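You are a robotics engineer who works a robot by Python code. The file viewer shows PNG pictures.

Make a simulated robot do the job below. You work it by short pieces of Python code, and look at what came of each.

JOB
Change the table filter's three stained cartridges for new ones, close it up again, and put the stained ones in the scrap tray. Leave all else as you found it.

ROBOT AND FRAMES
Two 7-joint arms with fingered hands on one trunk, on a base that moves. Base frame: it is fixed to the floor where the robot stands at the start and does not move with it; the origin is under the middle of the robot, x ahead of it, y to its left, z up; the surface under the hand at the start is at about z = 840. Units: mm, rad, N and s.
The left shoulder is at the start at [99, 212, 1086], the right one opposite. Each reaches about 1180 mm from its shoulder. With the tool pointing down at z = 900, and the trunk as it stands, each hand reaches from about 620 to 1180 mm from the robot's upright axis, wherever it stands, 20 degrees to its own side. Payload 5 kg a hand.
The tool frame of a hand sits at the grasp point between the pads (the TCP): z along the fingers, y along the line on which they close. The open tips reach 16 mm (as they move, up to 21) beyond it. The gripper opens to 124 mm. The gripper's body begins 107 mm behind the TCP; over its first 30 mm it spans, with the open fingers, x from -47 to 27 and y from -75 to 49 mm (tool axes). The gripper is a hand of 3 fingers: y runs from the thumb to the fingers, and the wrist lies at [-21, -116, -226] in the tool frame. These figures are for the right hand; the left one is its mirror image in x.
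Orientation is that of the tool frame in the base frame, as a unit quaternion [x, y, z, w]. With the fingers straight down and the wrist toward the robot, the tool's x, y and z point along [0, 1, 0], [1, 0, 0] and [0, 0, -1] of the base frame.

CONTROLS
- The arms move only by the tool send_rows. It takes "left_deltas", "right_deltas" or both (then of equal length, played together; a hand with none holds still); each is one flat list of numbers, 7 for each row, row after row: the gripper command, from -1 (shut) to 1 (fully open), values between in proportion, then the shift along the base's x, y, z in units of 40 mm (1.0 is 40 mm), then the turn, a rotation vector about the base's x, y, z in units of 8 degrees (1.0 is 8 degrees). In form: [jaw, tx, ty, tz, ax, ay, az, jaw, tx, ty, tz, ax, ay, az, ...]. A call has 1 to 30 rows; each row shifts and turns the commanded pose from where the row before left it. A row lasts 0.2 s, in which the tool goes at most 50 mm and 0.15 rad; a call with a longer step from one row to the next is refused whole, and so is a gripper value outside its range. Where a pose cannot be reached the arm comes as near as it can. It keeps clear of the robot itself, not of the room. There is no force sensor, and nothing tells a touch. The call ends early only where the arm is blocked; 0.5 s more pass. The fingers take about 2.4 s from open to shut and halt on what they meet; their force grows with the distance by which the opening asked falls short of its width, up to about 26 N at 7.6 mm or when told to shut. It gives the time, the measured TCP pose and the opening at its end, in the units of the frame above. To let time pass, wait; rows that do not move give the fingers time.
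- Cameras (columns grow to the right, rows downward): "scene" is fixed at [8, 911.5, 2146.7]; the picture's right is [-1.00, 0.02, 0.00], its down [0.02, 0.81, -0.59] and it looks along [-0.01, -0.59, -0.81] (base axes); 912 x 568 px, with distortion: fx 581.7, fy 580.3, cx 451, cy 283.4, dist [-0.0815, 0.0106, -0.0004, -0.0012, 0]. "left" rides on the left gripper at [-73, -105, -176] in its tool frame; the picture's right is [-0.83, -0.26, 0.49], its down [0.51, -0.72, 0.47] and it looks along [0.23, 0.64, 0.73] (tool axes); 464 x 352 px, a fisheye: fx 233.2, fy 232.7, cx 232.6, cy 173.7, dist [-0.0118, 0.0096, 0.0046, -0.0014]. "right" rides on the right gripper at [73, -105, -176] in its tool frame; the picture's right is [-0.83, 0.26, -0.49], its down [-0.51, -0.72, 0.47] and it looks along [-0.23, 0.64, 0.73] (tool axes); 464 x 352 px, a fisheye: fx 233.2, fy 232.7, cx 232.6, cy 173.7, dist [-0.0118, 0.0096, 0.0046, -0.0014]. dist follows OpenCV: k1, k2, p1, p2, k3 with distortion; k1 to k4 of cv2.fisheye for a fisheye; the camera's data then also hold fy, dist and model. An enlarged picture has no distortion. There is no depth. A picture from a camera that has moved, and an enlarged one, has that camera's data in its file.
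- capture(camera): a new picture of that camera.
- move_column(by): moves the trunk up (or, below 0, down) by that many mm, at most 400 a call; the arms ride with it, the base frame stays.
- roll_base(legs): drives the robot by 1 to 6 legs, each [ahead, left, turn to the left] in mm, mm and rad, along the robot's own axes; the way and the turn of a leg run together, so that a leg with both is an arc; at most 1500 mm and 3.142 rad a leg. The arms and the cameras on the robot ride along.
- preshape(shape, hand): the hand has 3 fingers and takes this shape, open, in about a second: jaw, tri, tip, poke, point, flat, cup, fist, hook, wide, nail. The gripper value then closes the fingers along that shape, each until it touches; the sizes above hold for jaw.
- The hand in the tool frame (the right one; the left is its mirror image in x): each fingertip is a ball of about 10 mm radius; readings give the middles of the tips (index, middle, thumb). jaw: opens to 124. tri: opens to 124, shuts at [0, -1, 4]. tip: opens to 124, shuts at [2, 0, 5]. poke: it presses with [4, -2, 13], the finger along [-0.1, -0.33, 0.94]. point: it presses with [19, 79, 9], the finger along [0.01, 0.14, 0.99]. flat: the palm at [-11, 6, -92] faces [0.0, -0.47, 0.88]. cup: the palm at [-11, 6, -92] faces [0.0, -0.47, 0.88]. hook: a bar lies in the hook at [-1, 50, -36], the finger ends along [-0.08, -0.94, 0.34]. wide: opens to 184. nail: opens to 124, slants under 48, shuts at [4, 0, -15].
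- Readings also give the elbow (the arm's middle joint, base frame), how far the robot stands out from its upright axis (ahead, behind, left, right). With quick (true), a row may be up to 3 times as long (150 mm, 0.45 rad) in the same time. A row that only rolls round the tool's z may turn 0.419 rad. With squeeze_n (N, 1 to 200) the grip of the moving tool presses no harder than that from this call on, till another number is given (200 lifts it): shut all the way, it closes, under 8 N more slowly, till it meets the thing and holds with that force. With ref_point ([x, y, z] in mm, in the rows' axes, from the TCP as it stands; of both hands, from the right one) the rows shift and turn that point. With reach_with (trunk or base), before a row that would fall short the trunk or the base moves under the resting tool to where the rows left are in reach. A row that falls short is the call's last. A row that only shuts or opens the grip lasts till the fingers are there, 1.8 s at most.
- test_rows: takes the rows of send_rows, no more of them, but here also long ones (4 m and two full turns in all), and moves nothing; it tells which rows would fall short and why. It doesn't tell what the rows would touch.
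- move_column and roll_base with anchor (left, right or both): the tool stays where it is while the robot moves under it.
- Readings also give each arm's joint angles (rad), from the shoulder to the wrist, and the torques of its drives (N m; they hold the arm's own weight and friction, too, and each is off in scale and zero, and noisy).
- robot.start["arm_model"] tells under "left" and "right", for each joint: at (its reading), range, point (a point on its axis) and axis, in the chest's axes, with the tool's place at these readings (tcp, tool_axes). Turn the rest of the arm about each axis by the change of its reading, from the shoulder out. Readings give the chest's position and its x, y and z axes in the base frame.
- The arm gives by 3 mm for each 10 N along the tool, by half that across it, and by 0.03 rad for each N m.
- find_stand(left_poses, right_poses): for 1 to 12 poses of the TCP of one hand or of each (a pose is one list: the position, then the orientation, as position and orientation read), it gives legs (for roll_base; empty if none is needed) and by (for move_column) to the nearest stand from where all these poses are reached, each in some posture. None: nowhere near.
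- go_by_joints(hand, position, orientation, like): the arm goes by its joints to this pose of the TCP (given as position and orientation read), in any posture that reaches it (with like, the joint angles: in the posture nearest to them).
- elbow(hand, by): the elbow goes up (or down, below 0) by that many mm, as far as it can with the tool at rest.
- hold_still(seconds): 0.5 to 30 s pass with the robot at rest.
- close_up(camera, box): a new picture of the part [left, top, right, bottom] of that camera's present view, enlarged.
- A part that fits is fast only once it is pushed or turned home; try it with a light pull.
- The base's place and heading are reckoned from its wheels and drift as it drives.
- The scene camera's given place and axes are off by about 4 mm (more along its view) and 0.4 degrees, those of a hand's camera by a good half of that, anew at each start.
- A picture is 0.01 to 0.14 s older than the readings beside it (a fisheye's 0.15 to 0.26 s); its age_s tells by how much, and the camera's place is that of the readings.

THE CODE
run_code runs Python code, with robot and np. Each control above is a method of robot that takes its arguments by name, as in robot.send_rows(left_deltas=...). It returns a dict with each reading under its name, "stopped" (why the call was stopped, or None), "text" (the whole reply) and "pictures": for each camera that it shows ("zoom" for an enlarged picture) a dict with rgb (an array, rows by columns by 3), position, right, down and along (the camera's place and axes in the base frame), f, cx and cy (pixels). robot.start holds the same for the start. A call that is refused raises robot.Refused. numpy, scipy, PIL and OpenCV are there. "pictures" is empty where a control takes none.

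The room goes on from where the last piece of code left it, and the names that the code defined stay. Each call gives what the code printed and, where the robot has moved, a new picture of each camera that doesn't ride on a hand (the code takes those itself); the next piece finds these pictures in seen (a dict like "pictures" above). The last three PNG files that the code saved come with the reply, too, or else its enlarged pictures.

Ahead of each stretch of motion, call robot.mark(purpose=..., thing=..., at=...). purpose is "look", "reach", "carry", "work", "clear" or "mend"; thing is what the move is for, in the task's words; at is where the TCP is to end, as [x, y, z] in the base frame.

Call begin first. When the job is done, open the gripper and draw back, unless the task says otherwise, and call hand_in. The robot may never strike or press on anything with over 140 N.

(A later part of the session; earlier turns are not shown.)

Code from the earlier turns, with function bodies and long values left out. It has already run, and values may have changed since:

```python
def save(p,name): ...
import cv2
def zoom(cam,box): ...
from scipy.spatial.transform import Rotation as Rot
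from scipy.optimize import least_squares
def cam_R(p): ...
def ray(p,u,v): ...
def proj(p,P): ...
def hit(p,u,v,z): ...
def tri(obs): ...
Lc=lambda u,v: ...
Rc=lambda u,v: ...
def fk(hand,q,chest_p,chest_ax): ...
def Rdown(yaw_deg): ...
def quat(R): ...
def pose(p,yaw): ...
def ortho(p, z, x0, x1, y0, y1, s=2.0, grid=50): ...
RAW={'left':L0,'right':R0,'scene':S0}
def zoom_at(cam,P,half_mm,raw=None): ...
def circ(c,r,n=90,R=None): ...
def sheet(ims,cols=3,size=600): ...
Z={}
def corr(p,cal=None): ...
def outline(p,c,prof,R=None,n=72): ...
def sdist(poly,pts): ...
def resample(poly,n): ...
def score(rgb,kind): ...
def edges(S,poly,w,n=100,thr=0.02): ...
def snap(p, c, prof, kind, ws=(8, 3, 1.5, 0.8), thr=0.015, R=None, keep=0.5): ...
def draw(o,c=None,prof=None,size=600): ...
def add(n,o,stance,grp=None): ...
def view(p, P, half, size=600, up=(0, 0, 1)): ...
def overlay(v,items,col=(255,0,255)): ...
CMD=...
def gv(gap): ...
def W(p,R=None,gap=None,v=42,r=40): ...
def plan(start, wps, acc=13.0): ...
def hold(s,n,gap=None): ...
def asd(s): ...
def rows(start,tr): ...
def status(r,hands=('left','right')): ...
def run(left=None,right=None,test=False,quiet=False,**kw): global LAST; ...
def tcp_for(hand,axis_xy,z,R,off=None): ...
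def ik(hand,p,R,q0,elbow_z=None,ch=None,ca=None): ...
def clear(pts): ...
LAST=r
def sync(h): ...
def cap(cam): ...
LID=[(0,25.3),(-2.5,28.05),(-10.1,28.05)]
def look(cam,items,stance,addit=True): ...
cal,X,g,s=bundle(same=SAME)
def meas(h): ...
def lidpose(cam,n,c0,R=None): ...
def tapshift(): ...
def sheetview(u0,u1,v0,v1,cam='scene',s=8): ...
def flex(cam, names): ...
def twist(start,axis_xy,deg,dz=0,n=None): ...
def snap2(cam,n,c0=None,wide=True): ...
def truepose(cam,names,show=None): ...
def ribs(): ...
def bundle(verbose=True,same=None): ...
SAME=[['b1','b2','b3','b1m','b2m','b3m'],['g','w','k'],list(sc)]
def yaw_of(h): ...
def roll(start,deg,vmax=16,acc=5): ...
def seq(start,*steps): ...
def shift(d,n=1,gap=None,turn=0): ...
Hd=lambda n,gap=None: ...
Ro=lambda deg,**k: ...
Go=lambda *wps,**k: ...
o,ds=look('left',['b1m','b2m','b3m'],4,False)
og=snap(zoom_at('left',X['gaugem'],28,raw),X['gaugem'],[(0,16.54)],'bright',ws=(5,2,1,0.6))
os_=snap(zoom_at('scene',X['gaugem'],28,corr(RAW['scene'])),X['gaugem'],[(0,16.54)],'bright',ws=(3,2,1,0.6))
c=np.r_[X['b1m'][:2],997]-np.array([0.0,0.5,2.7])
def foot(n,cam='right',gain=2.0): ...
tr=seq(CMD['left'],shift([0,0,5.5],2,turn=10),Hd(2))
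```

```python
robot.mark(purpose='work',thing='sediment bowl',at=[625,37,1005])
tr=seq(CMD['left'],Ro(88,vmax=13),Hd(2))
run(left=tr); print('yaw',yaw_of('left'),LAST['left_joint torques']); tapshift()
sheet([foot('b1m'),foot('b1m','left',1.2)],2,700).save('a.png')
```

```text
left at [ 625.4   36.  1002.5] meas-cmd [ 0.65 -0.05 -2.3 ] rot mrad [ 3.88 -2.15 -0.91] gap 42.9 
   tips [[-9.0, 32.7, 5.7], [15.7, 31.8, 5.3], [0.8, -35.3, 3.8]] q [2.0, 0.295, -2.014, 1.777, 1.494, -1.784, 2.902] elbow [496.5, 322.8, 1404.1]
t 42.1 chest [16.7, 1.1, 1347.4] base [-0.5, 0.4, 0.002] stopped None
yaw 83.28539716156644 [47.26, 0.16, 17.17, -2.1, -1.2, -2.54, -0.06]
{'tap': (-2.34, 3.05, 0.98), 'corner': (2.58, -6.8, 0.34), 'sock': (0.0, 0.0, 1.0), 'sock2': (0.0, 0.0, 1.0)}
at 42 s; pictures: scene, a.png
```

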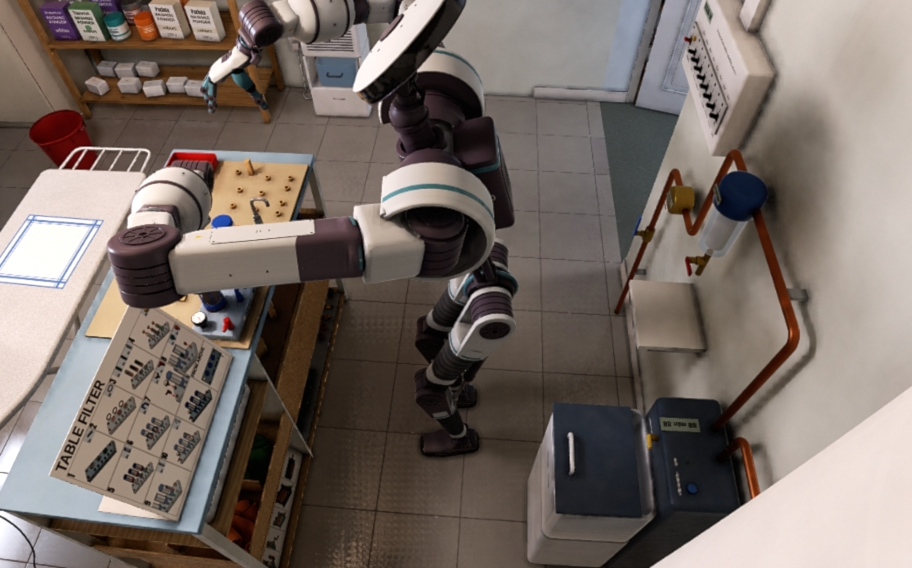

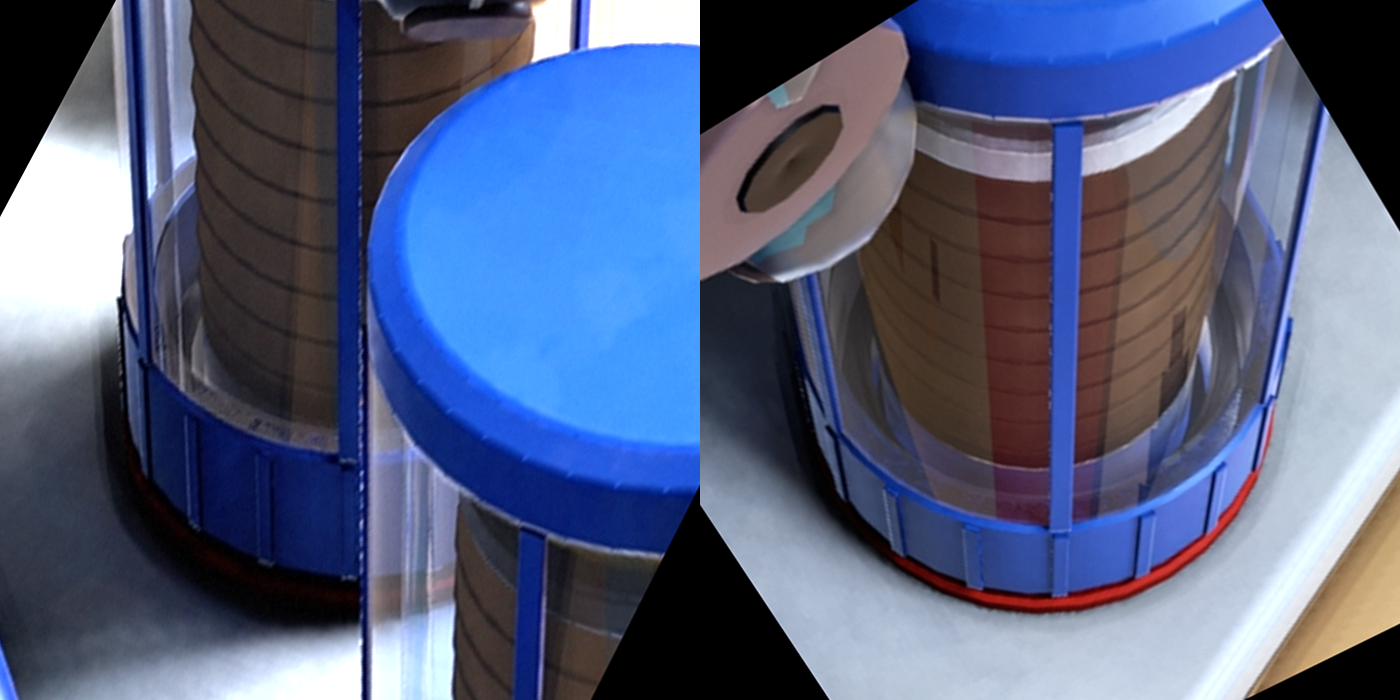

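```python
robot.mark(purpose='work',thing='sediment bowl',at=[625,37,1003])
def dz(h): return LAST[h+'_position'][2]-CMD[h]['p'][2]
cz=998.5-2.5
tr=seq(CMD['left'],shift([0,0,-4],1),shift([0,0,0],1,gap=59),shift([0,0,cz-(CMD['left']['p'][2]-4)],1,turn=-6),Ro(-294,vmax=20,acc=7))
run(left=tr); 
tr=seq(CMD['left'],Hd(1,0),shift([0,0,4],1,turn=4),shift([0,0,4],1,turn=8),Ro(68,vmax=14),Hd(1))
run(left=tr); tot=298+80; print('total',tot,'dz',dz('left'),LAST['left_joint torques'])
while dz('left')<0.6 and yaw_of('left')%360<360 and tot<590:
    a=min(90,598-tot); run(left=seq(CMD['left'],shift([0,0,0.7],1,turn=6),Ro(a-6,vmax=14,acc=8),Hd(1)),quiet=True); tot+=a
    print('total',tot,'yaw',yaw_of('left'),'dz',dz('left'),LAST['left_position'],LAST['left_joint torques'])
tapshift()
sheet([foot('b1m'),foot('b1m','left',1.2)],2,700).save('a.png')
```

```text
left at [623.3  36.9 997.8] meas-cmd [-1.45  0.85  1.8 ] rot mrad [ 1.92  4.4  -0.92] gap 59.4 
   tips [[-8.3, 38.9, 4.5], [15.3, 40.2, 5.5], [-0.3, -41.2, 4.3]] q [1.922, 0.29, -1.953, 1.475, 2.002, -1.798, -2.655] elbow [501.0, 316.3, 1368.2]
t 48.9 chest [15.3, -0.4, 1348.3] base [-0.5, 0.4, 0.002] stopped None
left at [ 625.6   36.5 1003.3] meas-cmd [ 0.85  0.45 -0.7 ] rot mrad [-0.72  3.15  0.81] gap 43.5 
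   tips [[-10.3, 33.7, 5.2], [14.9, 31.6, 5.2], [-0.5, -34.1, 3.7]] q [1.902, 0.546, -1.913, 1.55, 2.32, -1.23, -1.628] elbow [461.2, 430.6, 1357.5]
t 52.0 chest [15.0, -0.2, 1347.1] base [-0.5, 0.4, 0.002] stopped None
total 378 dz -0.7000000000000455 [49.99, 0.18, 21.71, -2.95, 2.0, -0.6, 0.0]
total 468 yaw -46.71460283843353 dz -0.900000000000091 [625.2, 36.1, 1003.8] [42.4, -3.41, 20.45, -4.31, -1.06, 1.78, 0.04]
total 558 yaw 43.28539716156647 dz -0.7000000000000455 [626.3, 36.7, 1004.7] [44.03, 0.99, 19.95, -3.4, -2.75, -1.59, 0.07]
total 598 yaw 83.28539716156648 dz -0.10000000000013642 [624.8, 36.3, 1006.0] [46.76, -0.41, 18.37, -4.86, -1.94, -2.48, 0.07]
{'tap': (-2.34, 3.05, 0.98), 'corner': (5.16, -0.7, 0.36), 'sock': (0.0, 0.0, 1.0), 'sock2': (0.0, 0.0, 1.0)}
at 58 s; pictures: scene, a.png
```

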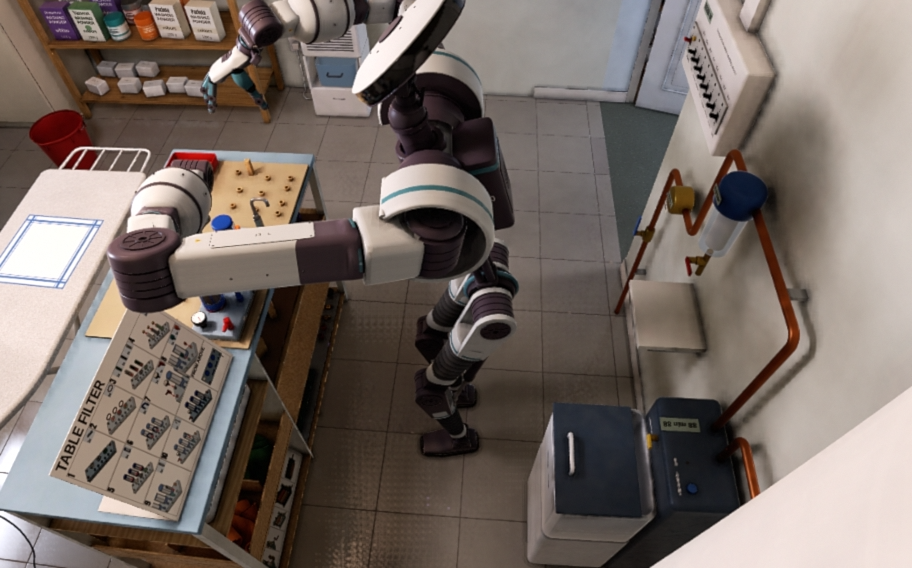

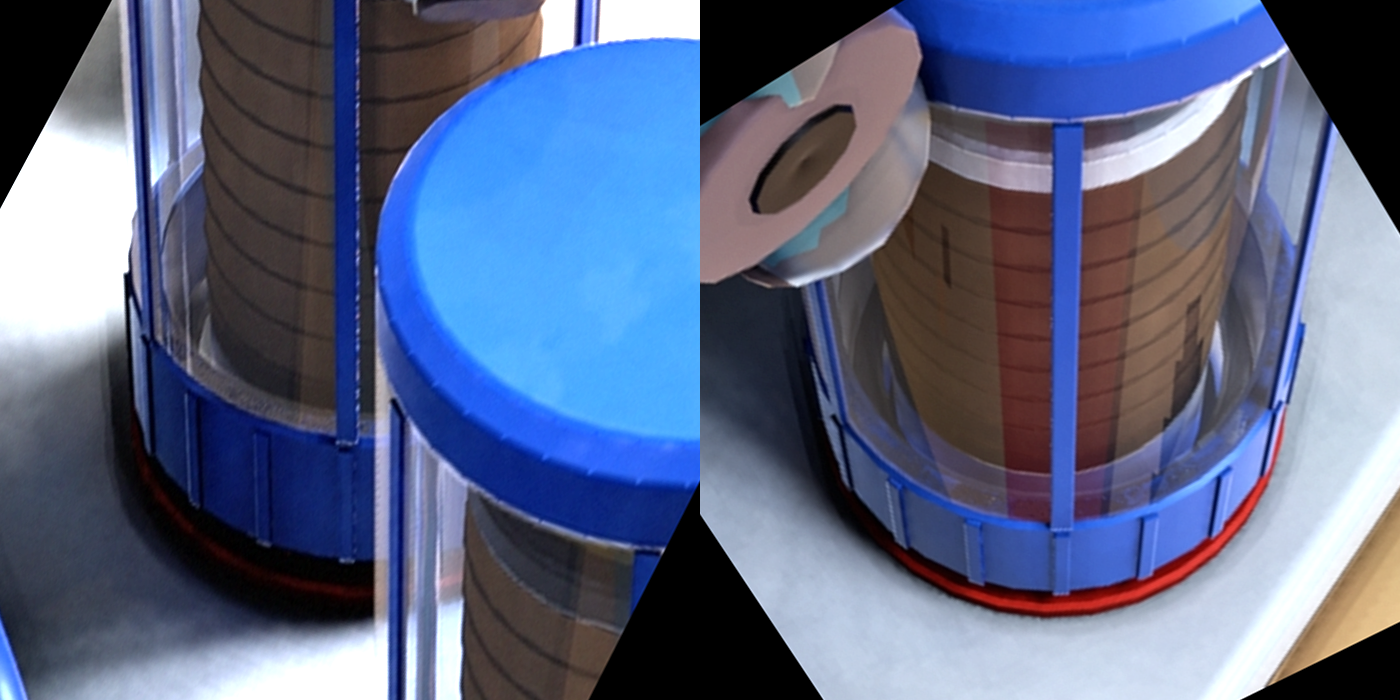

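```python
robot.mark(purpose='work',thing='sediment bowl',at=[625,37,1012])
run(left=seq(CMD['left'],shift([0,0,5],2),Hd(2))); print(LAST['left_joint torques'])
sheet([foot('b1m'),foot('b1m','left',1.2)],2,700).save('a.png')
```

```text
left at [ 626.1   35.9 1006.3] meas-cmd [ 1.35 -0.15 -4.8 ] rot mrad [ 2.   -0.04  1.09] gap 42.3 
   tips [[-8.5, 32.9, 4.8], [16.4, 31.1, 5.1], [-0.1, -34.6, 4.1]] q [2.023, 0.293, -2.021, 1.784, 1.511, -1.777, 2.899] elbow [498.9, 319.1, 1410.3]
t 59.3 chest [17.1, 0.7, 1345.6] base [-0.5, 0.4, 0.002] stopped None
[53.73, 1.02, 21.1, -5.21, -2.26, -3.73, 0.24]
at 59 s; pictures: scene, a.png
```

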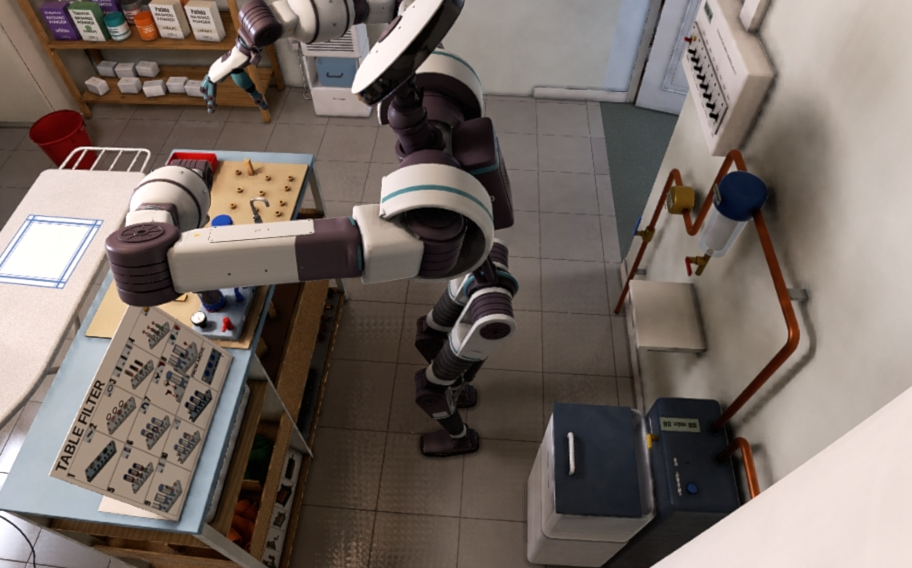

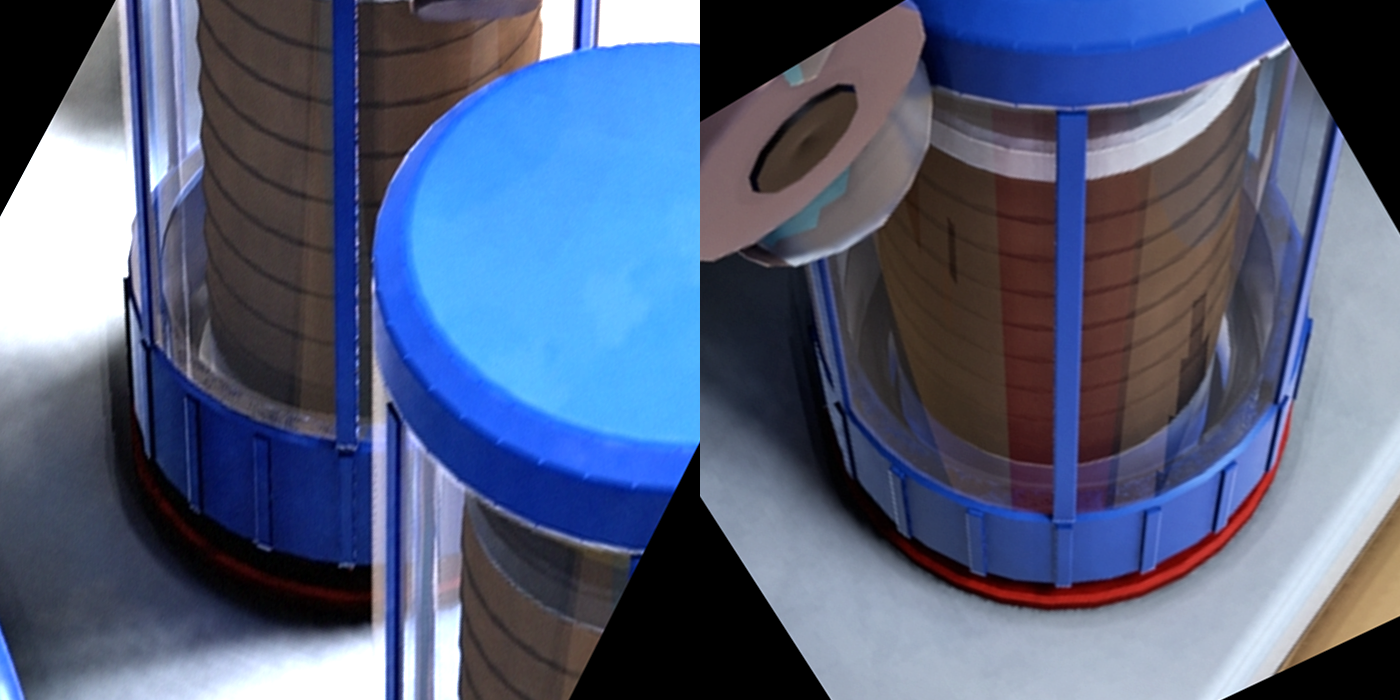

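```python
robot.mark(purpose='work',thing='sediment bowl',at=[625,37,1007])
def restroke(cz,back=300,unload=-6):
    z1=CMD['left']['p'][2]+unload
    tr=seq(CMD['left'],shift([0,0,unload],1),shift([0,0,0],1,gap=59),shift([0,0,cz-z1],1,turn=-6),Ro(-back+6,vmax=20,acc=7),Hd(1,0))
    return tr
tr=restroke(998.5)
run(left=tr)
tr=seq(CMD['left'],shift([0,0,5],1,turn=4),shift([0,0,4.5],1,turn=8),Ro(118,vmax=14),Hd(1))
run(left=tr); tot=598+130; print('total',tot,'dz',dz('left'),LAST['left_joint torques'])
while dz('left')<0.6 and tot<890:
    a=min(90,898-tot); run(left=seq(CMD['left'],shift([0,0,0.9],1,turn=6),Ro(a-6,vmax=14,acc=8),Hd(1)),quiet=True); tot+=a
    print('total',tot,'yaw',yaw_of('left'),'dz',dz('left'),LAST['left_position'],LAST['left_joint torques'])
tapshift()
sheet([foot('b1m'),foot('b1m','left',1.2)],2,700).save('a.png')
```

```text
left at [624.7  36.9 999.7] meas-cmd [-0.05  0.85  1.2 ] rot mrad [ 1.03  1.71 -2.71] gap 46.3 
   tips [[-8.5, 32.9, 4.8], [16.1, 30.5, 4.4], [-0.2, -35.9, 2.8]] q [1.925, 0.288, -1.953, 1.475, 2.002, -1.798, -2.655] elbow [501.8, 315.8, 1369.5]
t 67.2 chest [14.7, 0.9, 1347.1] base [-0.5, 0.4, 0.002] stopped None
left at [ 626.2   35.9 1004.5] meas-cmd [ 1.45 -0.15 -3.5 ] rot mrad [-1.98 -0.31  0.64] gap 42.2 
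   tips [[-9.9, 32.9, 6.1], [15.5, 31.2, 4.9], [0.4, -35.3, 3.7]] q [2.091, 0.681, -2.143, 1.836, 2.14, -0.578, -0.764] elbow [420.5, 488.2, 1418.9]
t 70.4 chest [18.1, 0.1, 1345.5] base [-0.5, 0.4, 0.002] stopped None
total 728 dz -3.5 [47.04, -1.67, 24.23, -3.51, 1.23, 1.92, -0.03]
total 818 yaw 3.2853971615665136 dz -3.7999999999999545 [626.8, 36.9, 1005.1] [42.77, -0.15, 20.42, -1.46, -2.98, -0.63, 0.07]
total 898 yaw 83.28539716156652 dz -1.2999999999999545 [627.6, 34.9, 1008.5] [46.42, 1.24, 16.97, -3.16, -0.71, -3.37, -0.08]
{'tap': (-2.81, 3.28, 0.97), 'corner': (1.17, -7.03, 0.33), 'sock': (0.0, 0.0, 1.0), 'sock2': (0.0, 0.0, 1.0)}
at 75 s; pictures: scene, a.png
```

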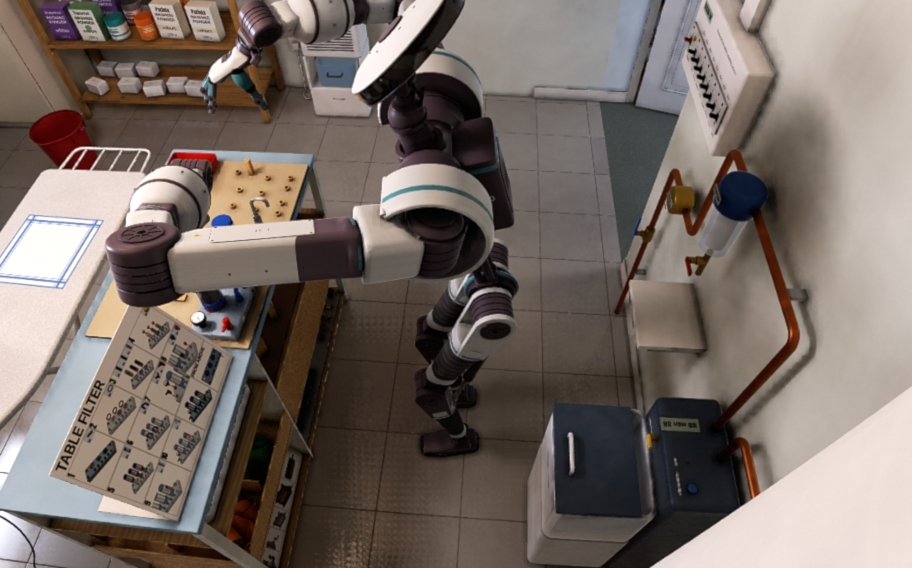

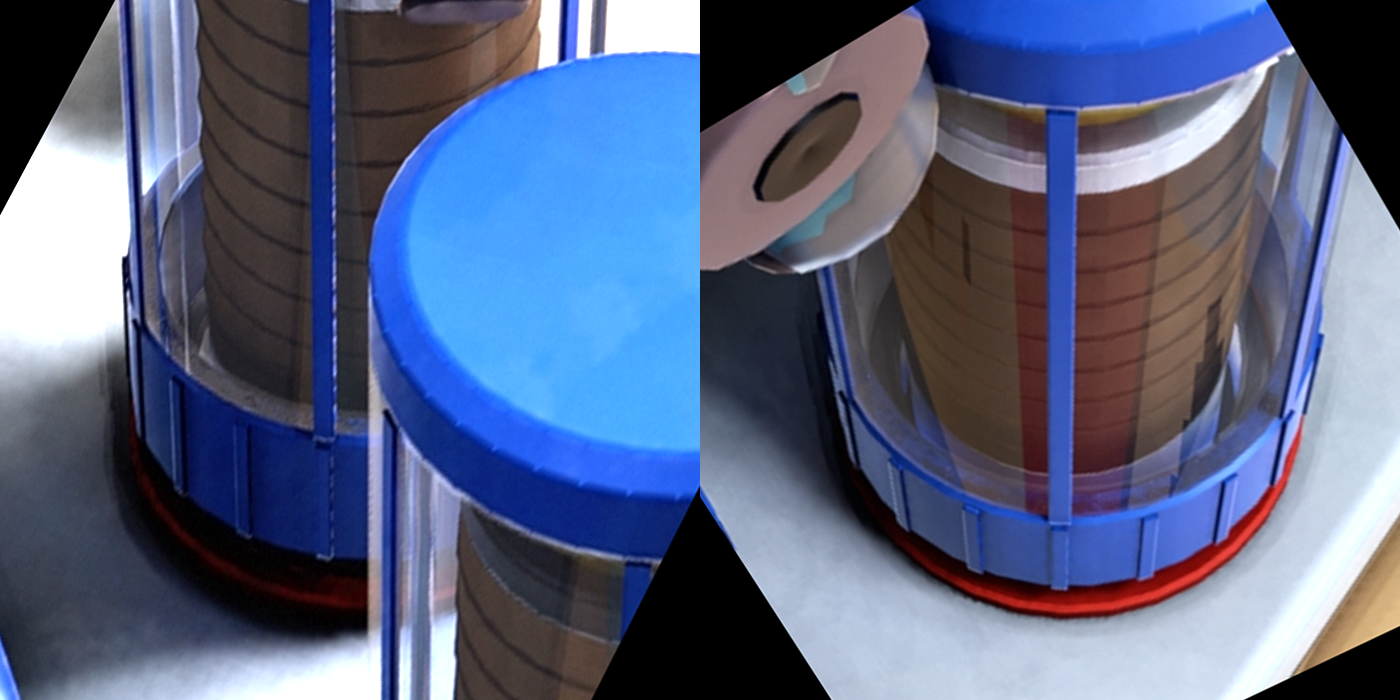

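```python
robot.mark(purpose='work',thing='sediment bowl',at=[625,37,1012])
tr=restroke(1001.5,unload=-4)
run(left=tr)
tr=seq(CMD['left'],shift([0,0,4.5],1,turn=4),shift([0,0,4],1,turn=8),Ro(68,vmax=14),Hd(1))
run(left=tr); tot=898+80; print('total',tot,'dz',dz('left'),LAST['left_joint torques'])
while dz('left')<0.3 and tot<1190:
    a=min(60 if tot<1090 else 100,1198-tot); run(left=seq(CMD['left'],shift([0,0,0.7],1,turn=6),Ro(a-6,vmax=14,acc=8),Hd(1)),quiet=True); tot+=a
    print('total',tot,'yaw',yaw_of('left'),'dz',dz('left'),LAST['left_position'],LAST['left_joint torques'])
tapshift()
sheet([foot('b1m'),foot('b1m','left',1.2)],2,700).save('a.png')
```

```text
left at [ 625.7   37.1 1003.6] meas-cmd [0.95 1.05 2.1 ] rot mrad [ 2.81  7.08 -0.92] gap 49.4 
   tips [[-8.8, 34.7, 4.8], [15.2, 29.8, 4.8], [-0.4, -40.0, 4.2]] q [1.929, 0.286, -1.953, 1.471, 2.009, -1.803, -2.655] elbow [502.5, 312.5, 1371.3]
t 82.9 chest [15.7, -0.5, 1346.7] base [-0.5, 0.4, 0.002] stopped None
left at [ 625.2   34.8 1006.7] meas-cmd [ 0.45 -1.25 -3.3 ] rot mrad [-1.76  5.78  0.81] gap 41.2 
   tips [[-8.8, 31.2, 5.2], [15.8, 29.0, 5.2], [2.9, -37.0, 3.8]] q [1.916, 0.545, -1.922, 1.552, 2.332, -1.23, -1.628] elbow [457.6, 430.1, 1362.6]
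t 85.2 chest [16.5, -0.4, 1346.4] base [-0.5, 0.4, 0.002] stopped None
total 978 dz -3.2999999999999545 [48.8, 3.45, 19.76, -2.35, 1.67, -2.22, 0.28]
total 1038 yaw -76.71460283843345 dz -3.1000000000000227 [627.3, 35.6, 1007.6] [41.72, -1.3, 18.0, -2.19, 0.62, 0.11, 0.07]
total 1098 yaw -16.714602838433464 dz -4.2000000000000455 [627.9, 38.2, 1007.2] [43.03, -2.96, 21.19, -0.02, -2.24, 0.44, -0.03]
total 1198 yaw 83.28539716156655 dz 2.3999999999998636 [625.1, 36.2, 1014.5] [40.22, 0.02, 14.42, -3.21, -0.79, -1.49, -0.07]
{'tap': (-2.58, 3.28, 0.98), 'corner': (7.03, 5.16, 0.46), 'sock': (0.0, 0.0, 1.0), 'sock2': (0.0, 0.0, 1.0)}
at 92 s; pictures: scene, a.png
```

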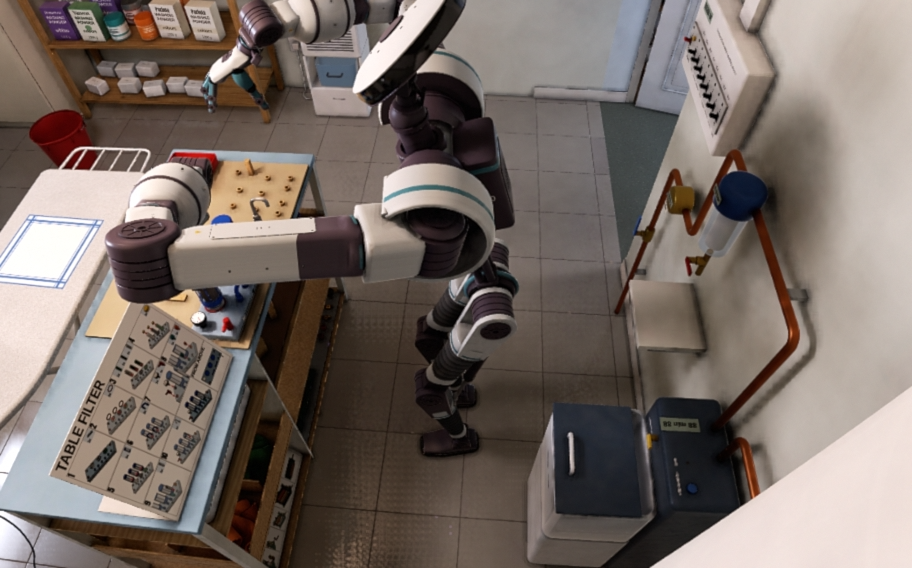

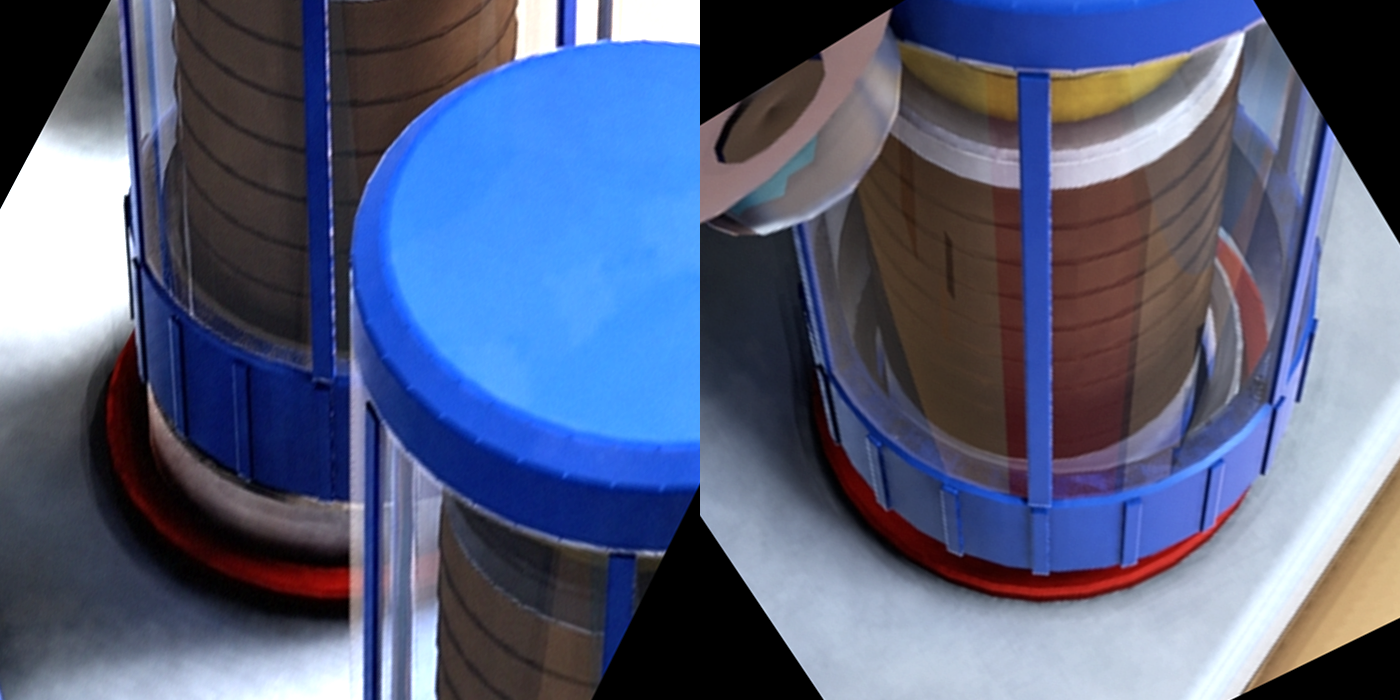

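```python
HB=123.0
FOOT=[(-HB+21,28.3),(-HB,28.3)]
def axisR(a): 
    a=np.array(a,float); a/=np.linalg.norm(a); return Rot.align_vectors([a],[[0,0,1]])[0].as_matrix()
def arc(pc,c,r,R,half=70,n=40):
    # near-side arc of a circle, picture points and outward (downward) normals
    d=R.T@(pc['position']-c); a0=np.arctan2(d[1],d[0]); t=a0+np.radians(np.linspace(-half,half,n))
    P=c+np.stack([r*np.cos(t),r*np.sin(t),0*t],1)@R.T; return proj(pc,P)
def fit_body(pics,top,ax,parts,ws=(4,2,1,0.6),fixz=None,show=None,thr=0.012,prior=(10,0.1)):
    # pics: list of zoom pictures; parts: list of (profile,kind); unknown: top centre, tilt
    x=np.r_[top,np.array(ax[:2])/ax[2]]; x0=x.copy(); SS={}
    for w in ws:
        E={}
        for i,p in enumerate(pics):
            pc=corr(p); R=axisR([x[3],x[4],1]); ppm=pc['f']/abs((x[:3]-pc['position'])@pc['along'])
            for j,(prof,kind) in enumerate(parts):
                if p.get('parts') is not None and j not in p['parts']: continue
                if (i,kind) not in SS: SS[i,kind]=score(p['rgb'],kind)
                e=edges(SS[i,kind],outline(pc,x[:3],prof,R),max(2,w*ppm),thr=thr)
                if len(e)>5: E[i,j]=(e,pc,ppm)
        def res(x):
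            R=axisR([x[3],x[4],1]); r=[sdist(outline(pc,x[:3],parts[j][0],R),e)/ppm for (i,j),(e,pc,ppm) in E.items()]
            return np.concatenate(r+[(x[:3]-x0[:3])/prior[0],(x[3:]-x0[3:])/prior[1]]+([np.full(20,(x[2]-fixz)*0.3)] if fixz else []))
        x=least_squares(res,x,loss='cauchy',f_scale=max(0.25,w/6),x_scale=[1,1,1,.01,.01],max_nfev=30).x
    R=axisR([x[3],x[4],1]); ims=[]
    for i,p in enumerate(pics):
        k=600/p['rgb'].shape[1]; im=cv2.resize(np.clip(p['rgb']*1.4,0,255).astype(np.uint8),None,fx=k,fy=k,interpolation=cv2.INTER_CUBIC)
        for (ii,j),(e,pc,ppm) in E.items():
            if ii!=i: continue
            poly=outline(pc,x[:3],parts[j][0],R); cv2.polylines(im,[np.round(((poly+.5)*k-.5)*16).astype(np.int32)],True,(255,0,255),1,cv2.LINE_AA,4)
            for q,dd in zip(e,sdist(poly,e)/ppm): cv2.circle(im,tuple(np.round((q+.5)*k-.5).astype(int)),1,(255,255,0) if abs(dd)<0.6 else (255,0,0),-1)
        ims.append(im)
    if show: sheet(ims,min(3,len(ims)),600).save(show)
    return x[:3],R[:,2]
def bowl_pics(cams,top,ax=(0,0,1)):
    pics=[]
    for cam in cams:
        cap(cam); raw=corr(RAW[cam])
        for j,c in [(0,top-np.array(ax)*5),(1,top-np.array(ax)*112)]:
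            try: p=zoom_at(cam,c,42,raw); p['parts']=[j]; pics.append(p)
            except Exception as e: print(cam,j,'not in view')
    return pics
BOWL=[(LID,'blue'),(FOOT,'blue')]
top=np.array([625,36,1025.]); pics=bowl_pics(['left','right'],top)
top,ax=fit_body(pics,top,[-0.02,0,1],BOWL,show='a.png'); print(top,ax*1000,'foot',top-ax*HB)
p,R=meas('left'); print('tool frame: top',R.T@(top-p),'foot',R.T@(top-ax*HB-p))
```

```text
[ 625.71   36.27 1024.67] [ -9.54  12.48 999.88] foot [626.88  34.74 901.68]
tool frame: top [ -0.64   0.13 -10.16] foot [ -1.48  -1.04 112.83]
at 92 s; pictures: a.png
```

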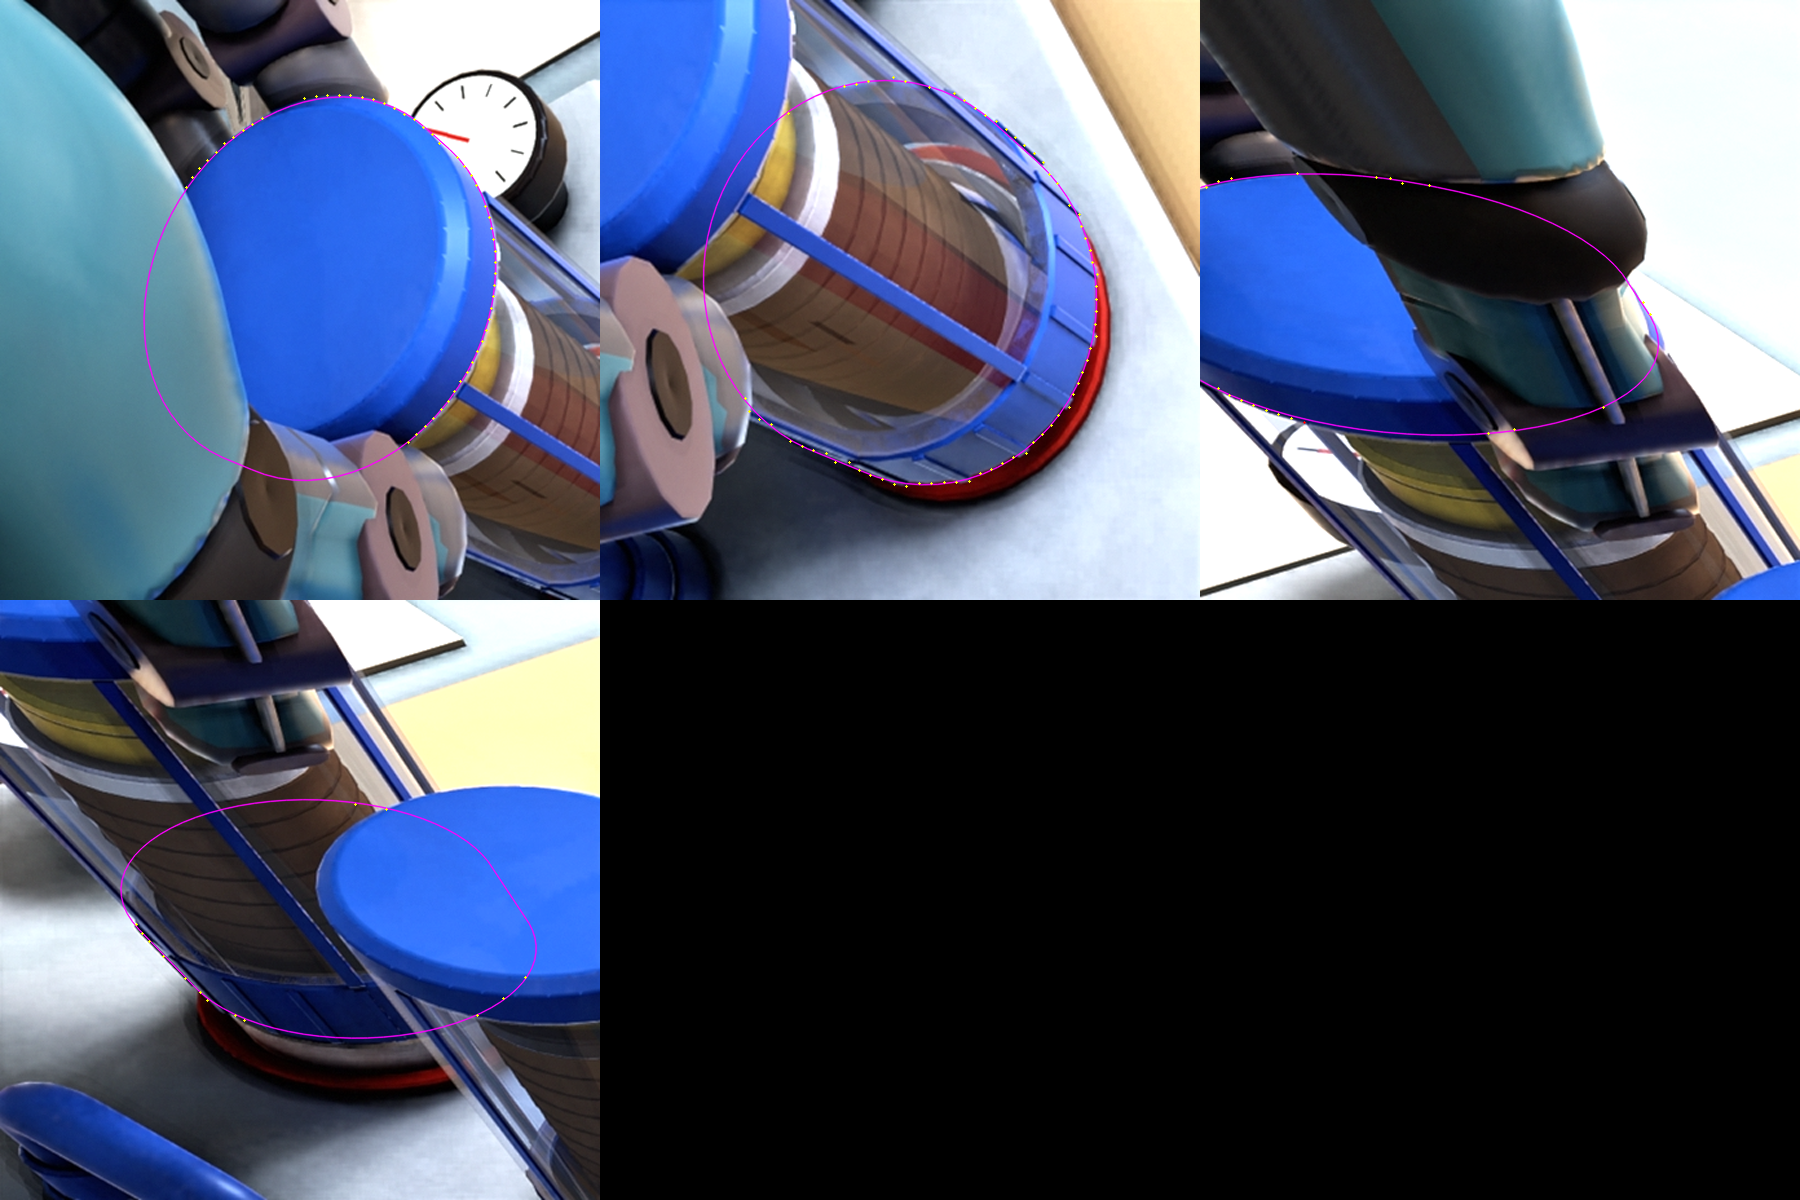

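```python
# bowl height from the start pictures
pc=corr(Z['b1full','scene',0]); v=view(Z['b1full','scene',0],np.r_[X['b1'][:2],945],75,900)
col=v['rgb'][:,440:460].mean(1); s=(col[:,2]-col[:,0]); yb=790+np.argmin(np.gradient(s[790:830]))
d=v['position']-X['b1']; d[2]=0; d/=np.linalg.norm(d); rr=ray(v,450,yb); t=(28-(v['position']-X['b1'])@d)/(rr@d); print('seated foot z',(v['position']+t*rr)[2])
HB=124.0; FOOT=[(-HB+21,28.3),(-HB,28.3)]; BOWL=[(LID,'blue'),(FOOT,'blue')]
ZM=850.3
PARK={1:np.array([860,45.]),2:np.array([851,-45.]),3:np.array([833,-128.])}
TILT=Rot.from_matrix(CMD['left']['R']@Rdown(yaw_of('left')).T).as_matrix()
def RLy(y): return Rdown(y)
c=CMD['left']['p']
zs=ZM+113.8-2.0-1.5
tr=plan(CMD['left'],[W(c+[-1.5,1.2,25],v=22,r=5),W(c+[-1.5,1.2,128],v=30,r=22),W(np.r_[PARK[1],1085],RLy(-5.6),r=70),W(np.r_[PARK[1],zs+14],v=35,r=5),W(np.r_[PARK[1],zs],v=6)])
CH=np.array(LAST['chest position']); CA=np.array(LAST['chest axes'])
def preview(h,tr,ez=None):
    q=np.array(LAST[h+'_joint angles']); m=1e9
    for p,R,g in tr[::2]+tr[-1:]:
        q,pts,e=ik(h,p,R,q); m=min(m,clear(pts)[0])
    print('forearm to sheet, least',m,'end q',q,'elbow',pts[3].round())
preview('left',tr); run(left=tr,test=True)
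print([ (t[0].round().tolist()) for t in tr])
```

```text
seated foot z 882.5075472642022
forearm to sheet, least 112.0 end q [ 1.94  0.43 -2.07  1.44  1.05 -0.8   1.25] elbow [ 482.  383. 1367.]
31 rows: every row is in reach
left fingertips at the last pose, as now bent (base frame): [[892.0, 32.0, 958.0], [892.0, 60.0, 958.0], [825.0, 51.0, 959.0]]
[[624.0, 36.0, 1019.0], [623.0, 37.0, 1037.0], [623.0, 37.0, 1064.0], [623.0, 37.0, 1094.0], [623.0, 37.0, 1121.0], [630.0, 37.0, 1134.0], [633.0, 38.0, 1135.0], [638.0, 38.0, 1136.0], [651.0, 38.0, 1134.0], [667.0, 39.0, 1130.0], [684.0, 39.0, 1126.0], [701.0, 40.0, 1122.0], [718.0, 40.0, 1118.0], [734.0, 41.0, 1114.0], [751.0, 41.0, 1110.0], [768.0, 42.0, 1106.0], [785.0, 43.0, 1103.0], [802.0, 43.0, 1099.0], [817.0, 44.0, 1094.0], [829.0, 44.0, 1089.0], [836.0, 44.0, 1085.0], [840.0, 44.0, 1082.0], [841.0, 44.0, 1080.0], [848.0, 45.0, 1072.0], [858.0, 45.0, 1051.0], [860.0, 45.0, 1017.0], [860.0, 45.0, 991.0], [860.0, 45.0, 977.0], [860.0, 45.0, 971.0], [860.0, 45.0, 965.0], [860.0, 45.0, 961.0]]
at 92 s; pictures: scene
```

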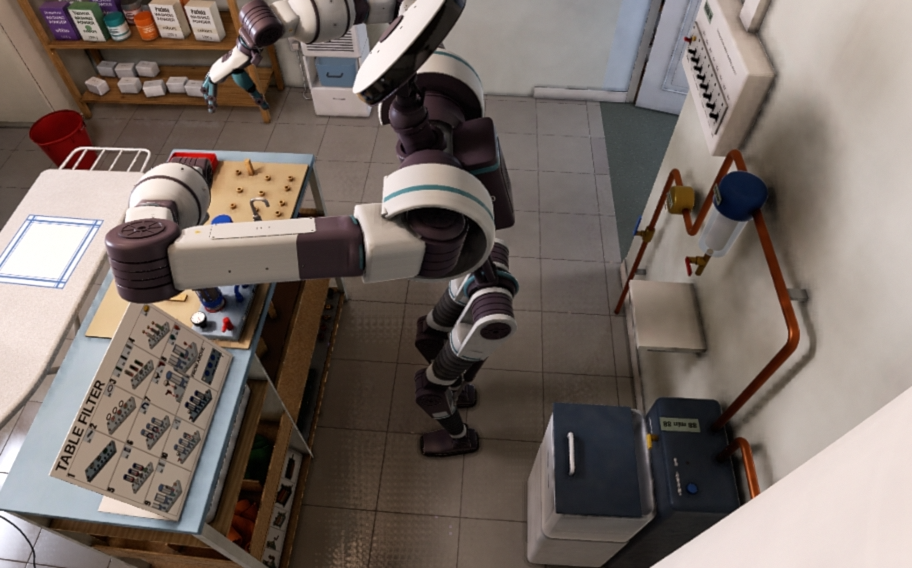

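```python
YAWS={'left':83.2854,'right':0.0}
def path(start,wps,turn=0,ut=None,gaps=None,acc=14.0,wmax=7.8,tilt=None):
    # wps: W(...) places; turn: degrees about z spread over path fraction ut (waypoint indices); tilt: extra rotation spread alike
    P=[start['p']]+[w['p'] for w in wps]; G=[start['gap']]
    for w in wps: G.append(G[-1] if w['gap'] is None else w['gap'])
    n=len(wps); L=[max(np.linalg.norm(P[i+1]-P[i]),1e-6) for i in range(n)]
    rr=[0]+[min(wps[i-1]['r'],L[i-1]*(0.5 if i>1 else 0.85),L[i]*(0.5 if i<n-1 else 0.85)) for i in range(1,n)]+[0]
    pts=[];us=[]
    for i in range(n):
        a=rr[i]/L[i]; b=1-rr[i+1]/L[i]
        if b-a>1e-6:
            for t in np.linspace(a,b,max(4,int(L[i]*(b-a)/0.5)),endpoint=False): pts.append(P[i]+t*(P[i+1]-P[i])); us.append(i+t)
        if i<n-1 and rr[i+1]>0:
            c=rr[i+1]/L[i+1]; A=P[i]+b*(P[i+1]-P[i]); C=P[i+1]+c*(P[i+2]-P[i+1])
            for t in np.linspace(0,1,max(8,int(rr[i+1]*4)),endpoint=False):
                pts.append((1-t)**2*A+2*t*(1-t)*P[i+1]+t*t*C); us.append((1-t)**2*(i+b)+2*t*(1-t)*(i+1)+t*t*(i+1+c))
    pts.append(P[-1]); us.append(n); pts=np.array(pts); us=np.array(us)
    ds=np.linalg.norm(np.diff(pts,axis=0),axis=1)+1e-9; s=np.r_[0,np.cumsum(ds)]
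    ut=ut or (0,n); s0,s1=np.interp(ut,us,s); x=np.clip((s-s0)/(s1-s0),0,1)
    rate=np.minimum(1,np.minimum(x,1-x)/0.12)**0.6; f=np.r_[0,np.cumsum(0.5*(rate[1:]+rate[:-1])*ds)]; f/=f[-1]
    tv=np.zeros(3) if tilt is None else np.array(tilt,float); ang=abs(turn)+np.degrees(np.linalg.norm(tv))
    seg=np.minimum(us.astype(int),n-1); v=np.array([wps[k]['v'] for k in seg],float)
    T=np.diff(pts,axis=0)/ds[:,None]; kap=np.r_[0,np.linalg.norm(np.diff(T,axis=0),axis=1)/ds[1:],0]
    v=np.minimum(v,np.maximum(3,np.sqrt(1.3*acc/np.maximum(kap,1e-9))))
    v=np.minimum(v,wmax/np.maximum(np.gradient(f*ang,s),1e-9)); v[0]=v[-1]=0
    for i in range(1,len(v)): v[i]=min(v[i],np.sqrt(v[i-1]**2+2*acc*ds[i-1]))
    for i in range(len(v)-2,-1,-1): v[i]=min(v[i],np.sqrt(v[i+1]**2+2*acc*ds[i]))
    t=np.r_[0,np.cumsum(2*ds/(v[1:]+v[:-1]+1e-9))]; N=max(1,int(np.ceil(t[-1]-0.05))); out=[]
    for tt in np.linspace(0,t[-1],N+1)[1:]:
        u=np.interp(tt,t,us); ff=np.interp(tt,t,f)
        R=Rot.from_rotvec(tv*ff).as_matrix()@Rot.from_euler('z',turn*ff,degrees=True).as_matrix()@start['R']
        out.append((np.array([np.interp(tt,t,pts[:,j]) for j in range(3)]),R,float(np.interp(u,np.arange(n+1),G))))
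    return out
Pa=lambda *wps,**k:(lambda s:path(s,list(wps),**k))
def lyaw(h='left'):
    y=yaw_of(h); return y-360 if (h=='left' and y>110) else y
HB=125.0; FOOT=[(-HB+21,28.3),(-HB,28.3)]; BOWL=[(LID,'blue'),(FOOT,'blue')]
PARK={1:np.array([858,15.]),2:np.array([848,-70.]),3:np.array([748,-160.])}
c=CMD['left']['p']; zs=ZM+114.8-1.8-1.0
tr=path(CMD['left'],[W(c+[-1.5,1.2,25],v=22,r=5),W(c+[-1.5,1.2,135],v=32,r=30),W(np.r_[PARK[1],1095],r=70),W(np.r_[PARK[1],zs+14],v=35,r=5),W(np.r_[PARK[1],zs],v=6)],turn=-5.6-lyaw(),ut=(1.75,3.7))
print(len(tr),[ (t[0].round().tolist()) for t in tr[:10]])
robot.mark(purpose='carry',thing='sediment bowl',at=[858,15,965])
run(left=tr+hold(tr[-1],1)); print(LAST['left_joint torques'])
top=np.r_[PARK[1],ZM+HB]; top,ax=fit_body(bowl_pics(['left','right'],top),top,[0,0,1],BOWL,show='a.png'); print(top,ax*1000,'foot',top-ax*HB)
```

```text
22 [[624.0, 36.0, 1019.0], [623.0, 37.0, 1039.0], [623.0, 37.0, 1067.0], [623.0, 37.0, 1099.0], [624.0, 37.0, 1128.0], [636.0, 36.0, 1141.0], [659.0, 34.0, 1139.0], [684.0, 32.0, 1134.0], [709.0, 29.0, 1128.0], [733.0, 27.0, 1123.0]]
left at [859.   15.4 964.8] meas-cmd [1.  0.4 2.5] rot mrad [-1.34 -0.52 -2.67] gap 40.8 
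   tips [[-10.2, 32.2, 5.0], [16.3, 29.0, 4.7], [2.1, -36.9, 4.2]] q [1.96, 0.374, -2.101, 1.419, 1.077, -0.791, 1.286] elbow [492.8, 356.6, 1379.1]
t 96.5 chest [15.9, -0.0, 1346.3] base [-0.5, 0.4, 0.002] stopped None
[46.24, -0.66, 15.0, -4.37, -1.04, 0.21, -0.23]
[860.65  15.83 970.57] [ 18.43   8.26 999.8 ] foot [858.35  14.8  845.6 ]
at 97 s; pictures: scene, a.png
```

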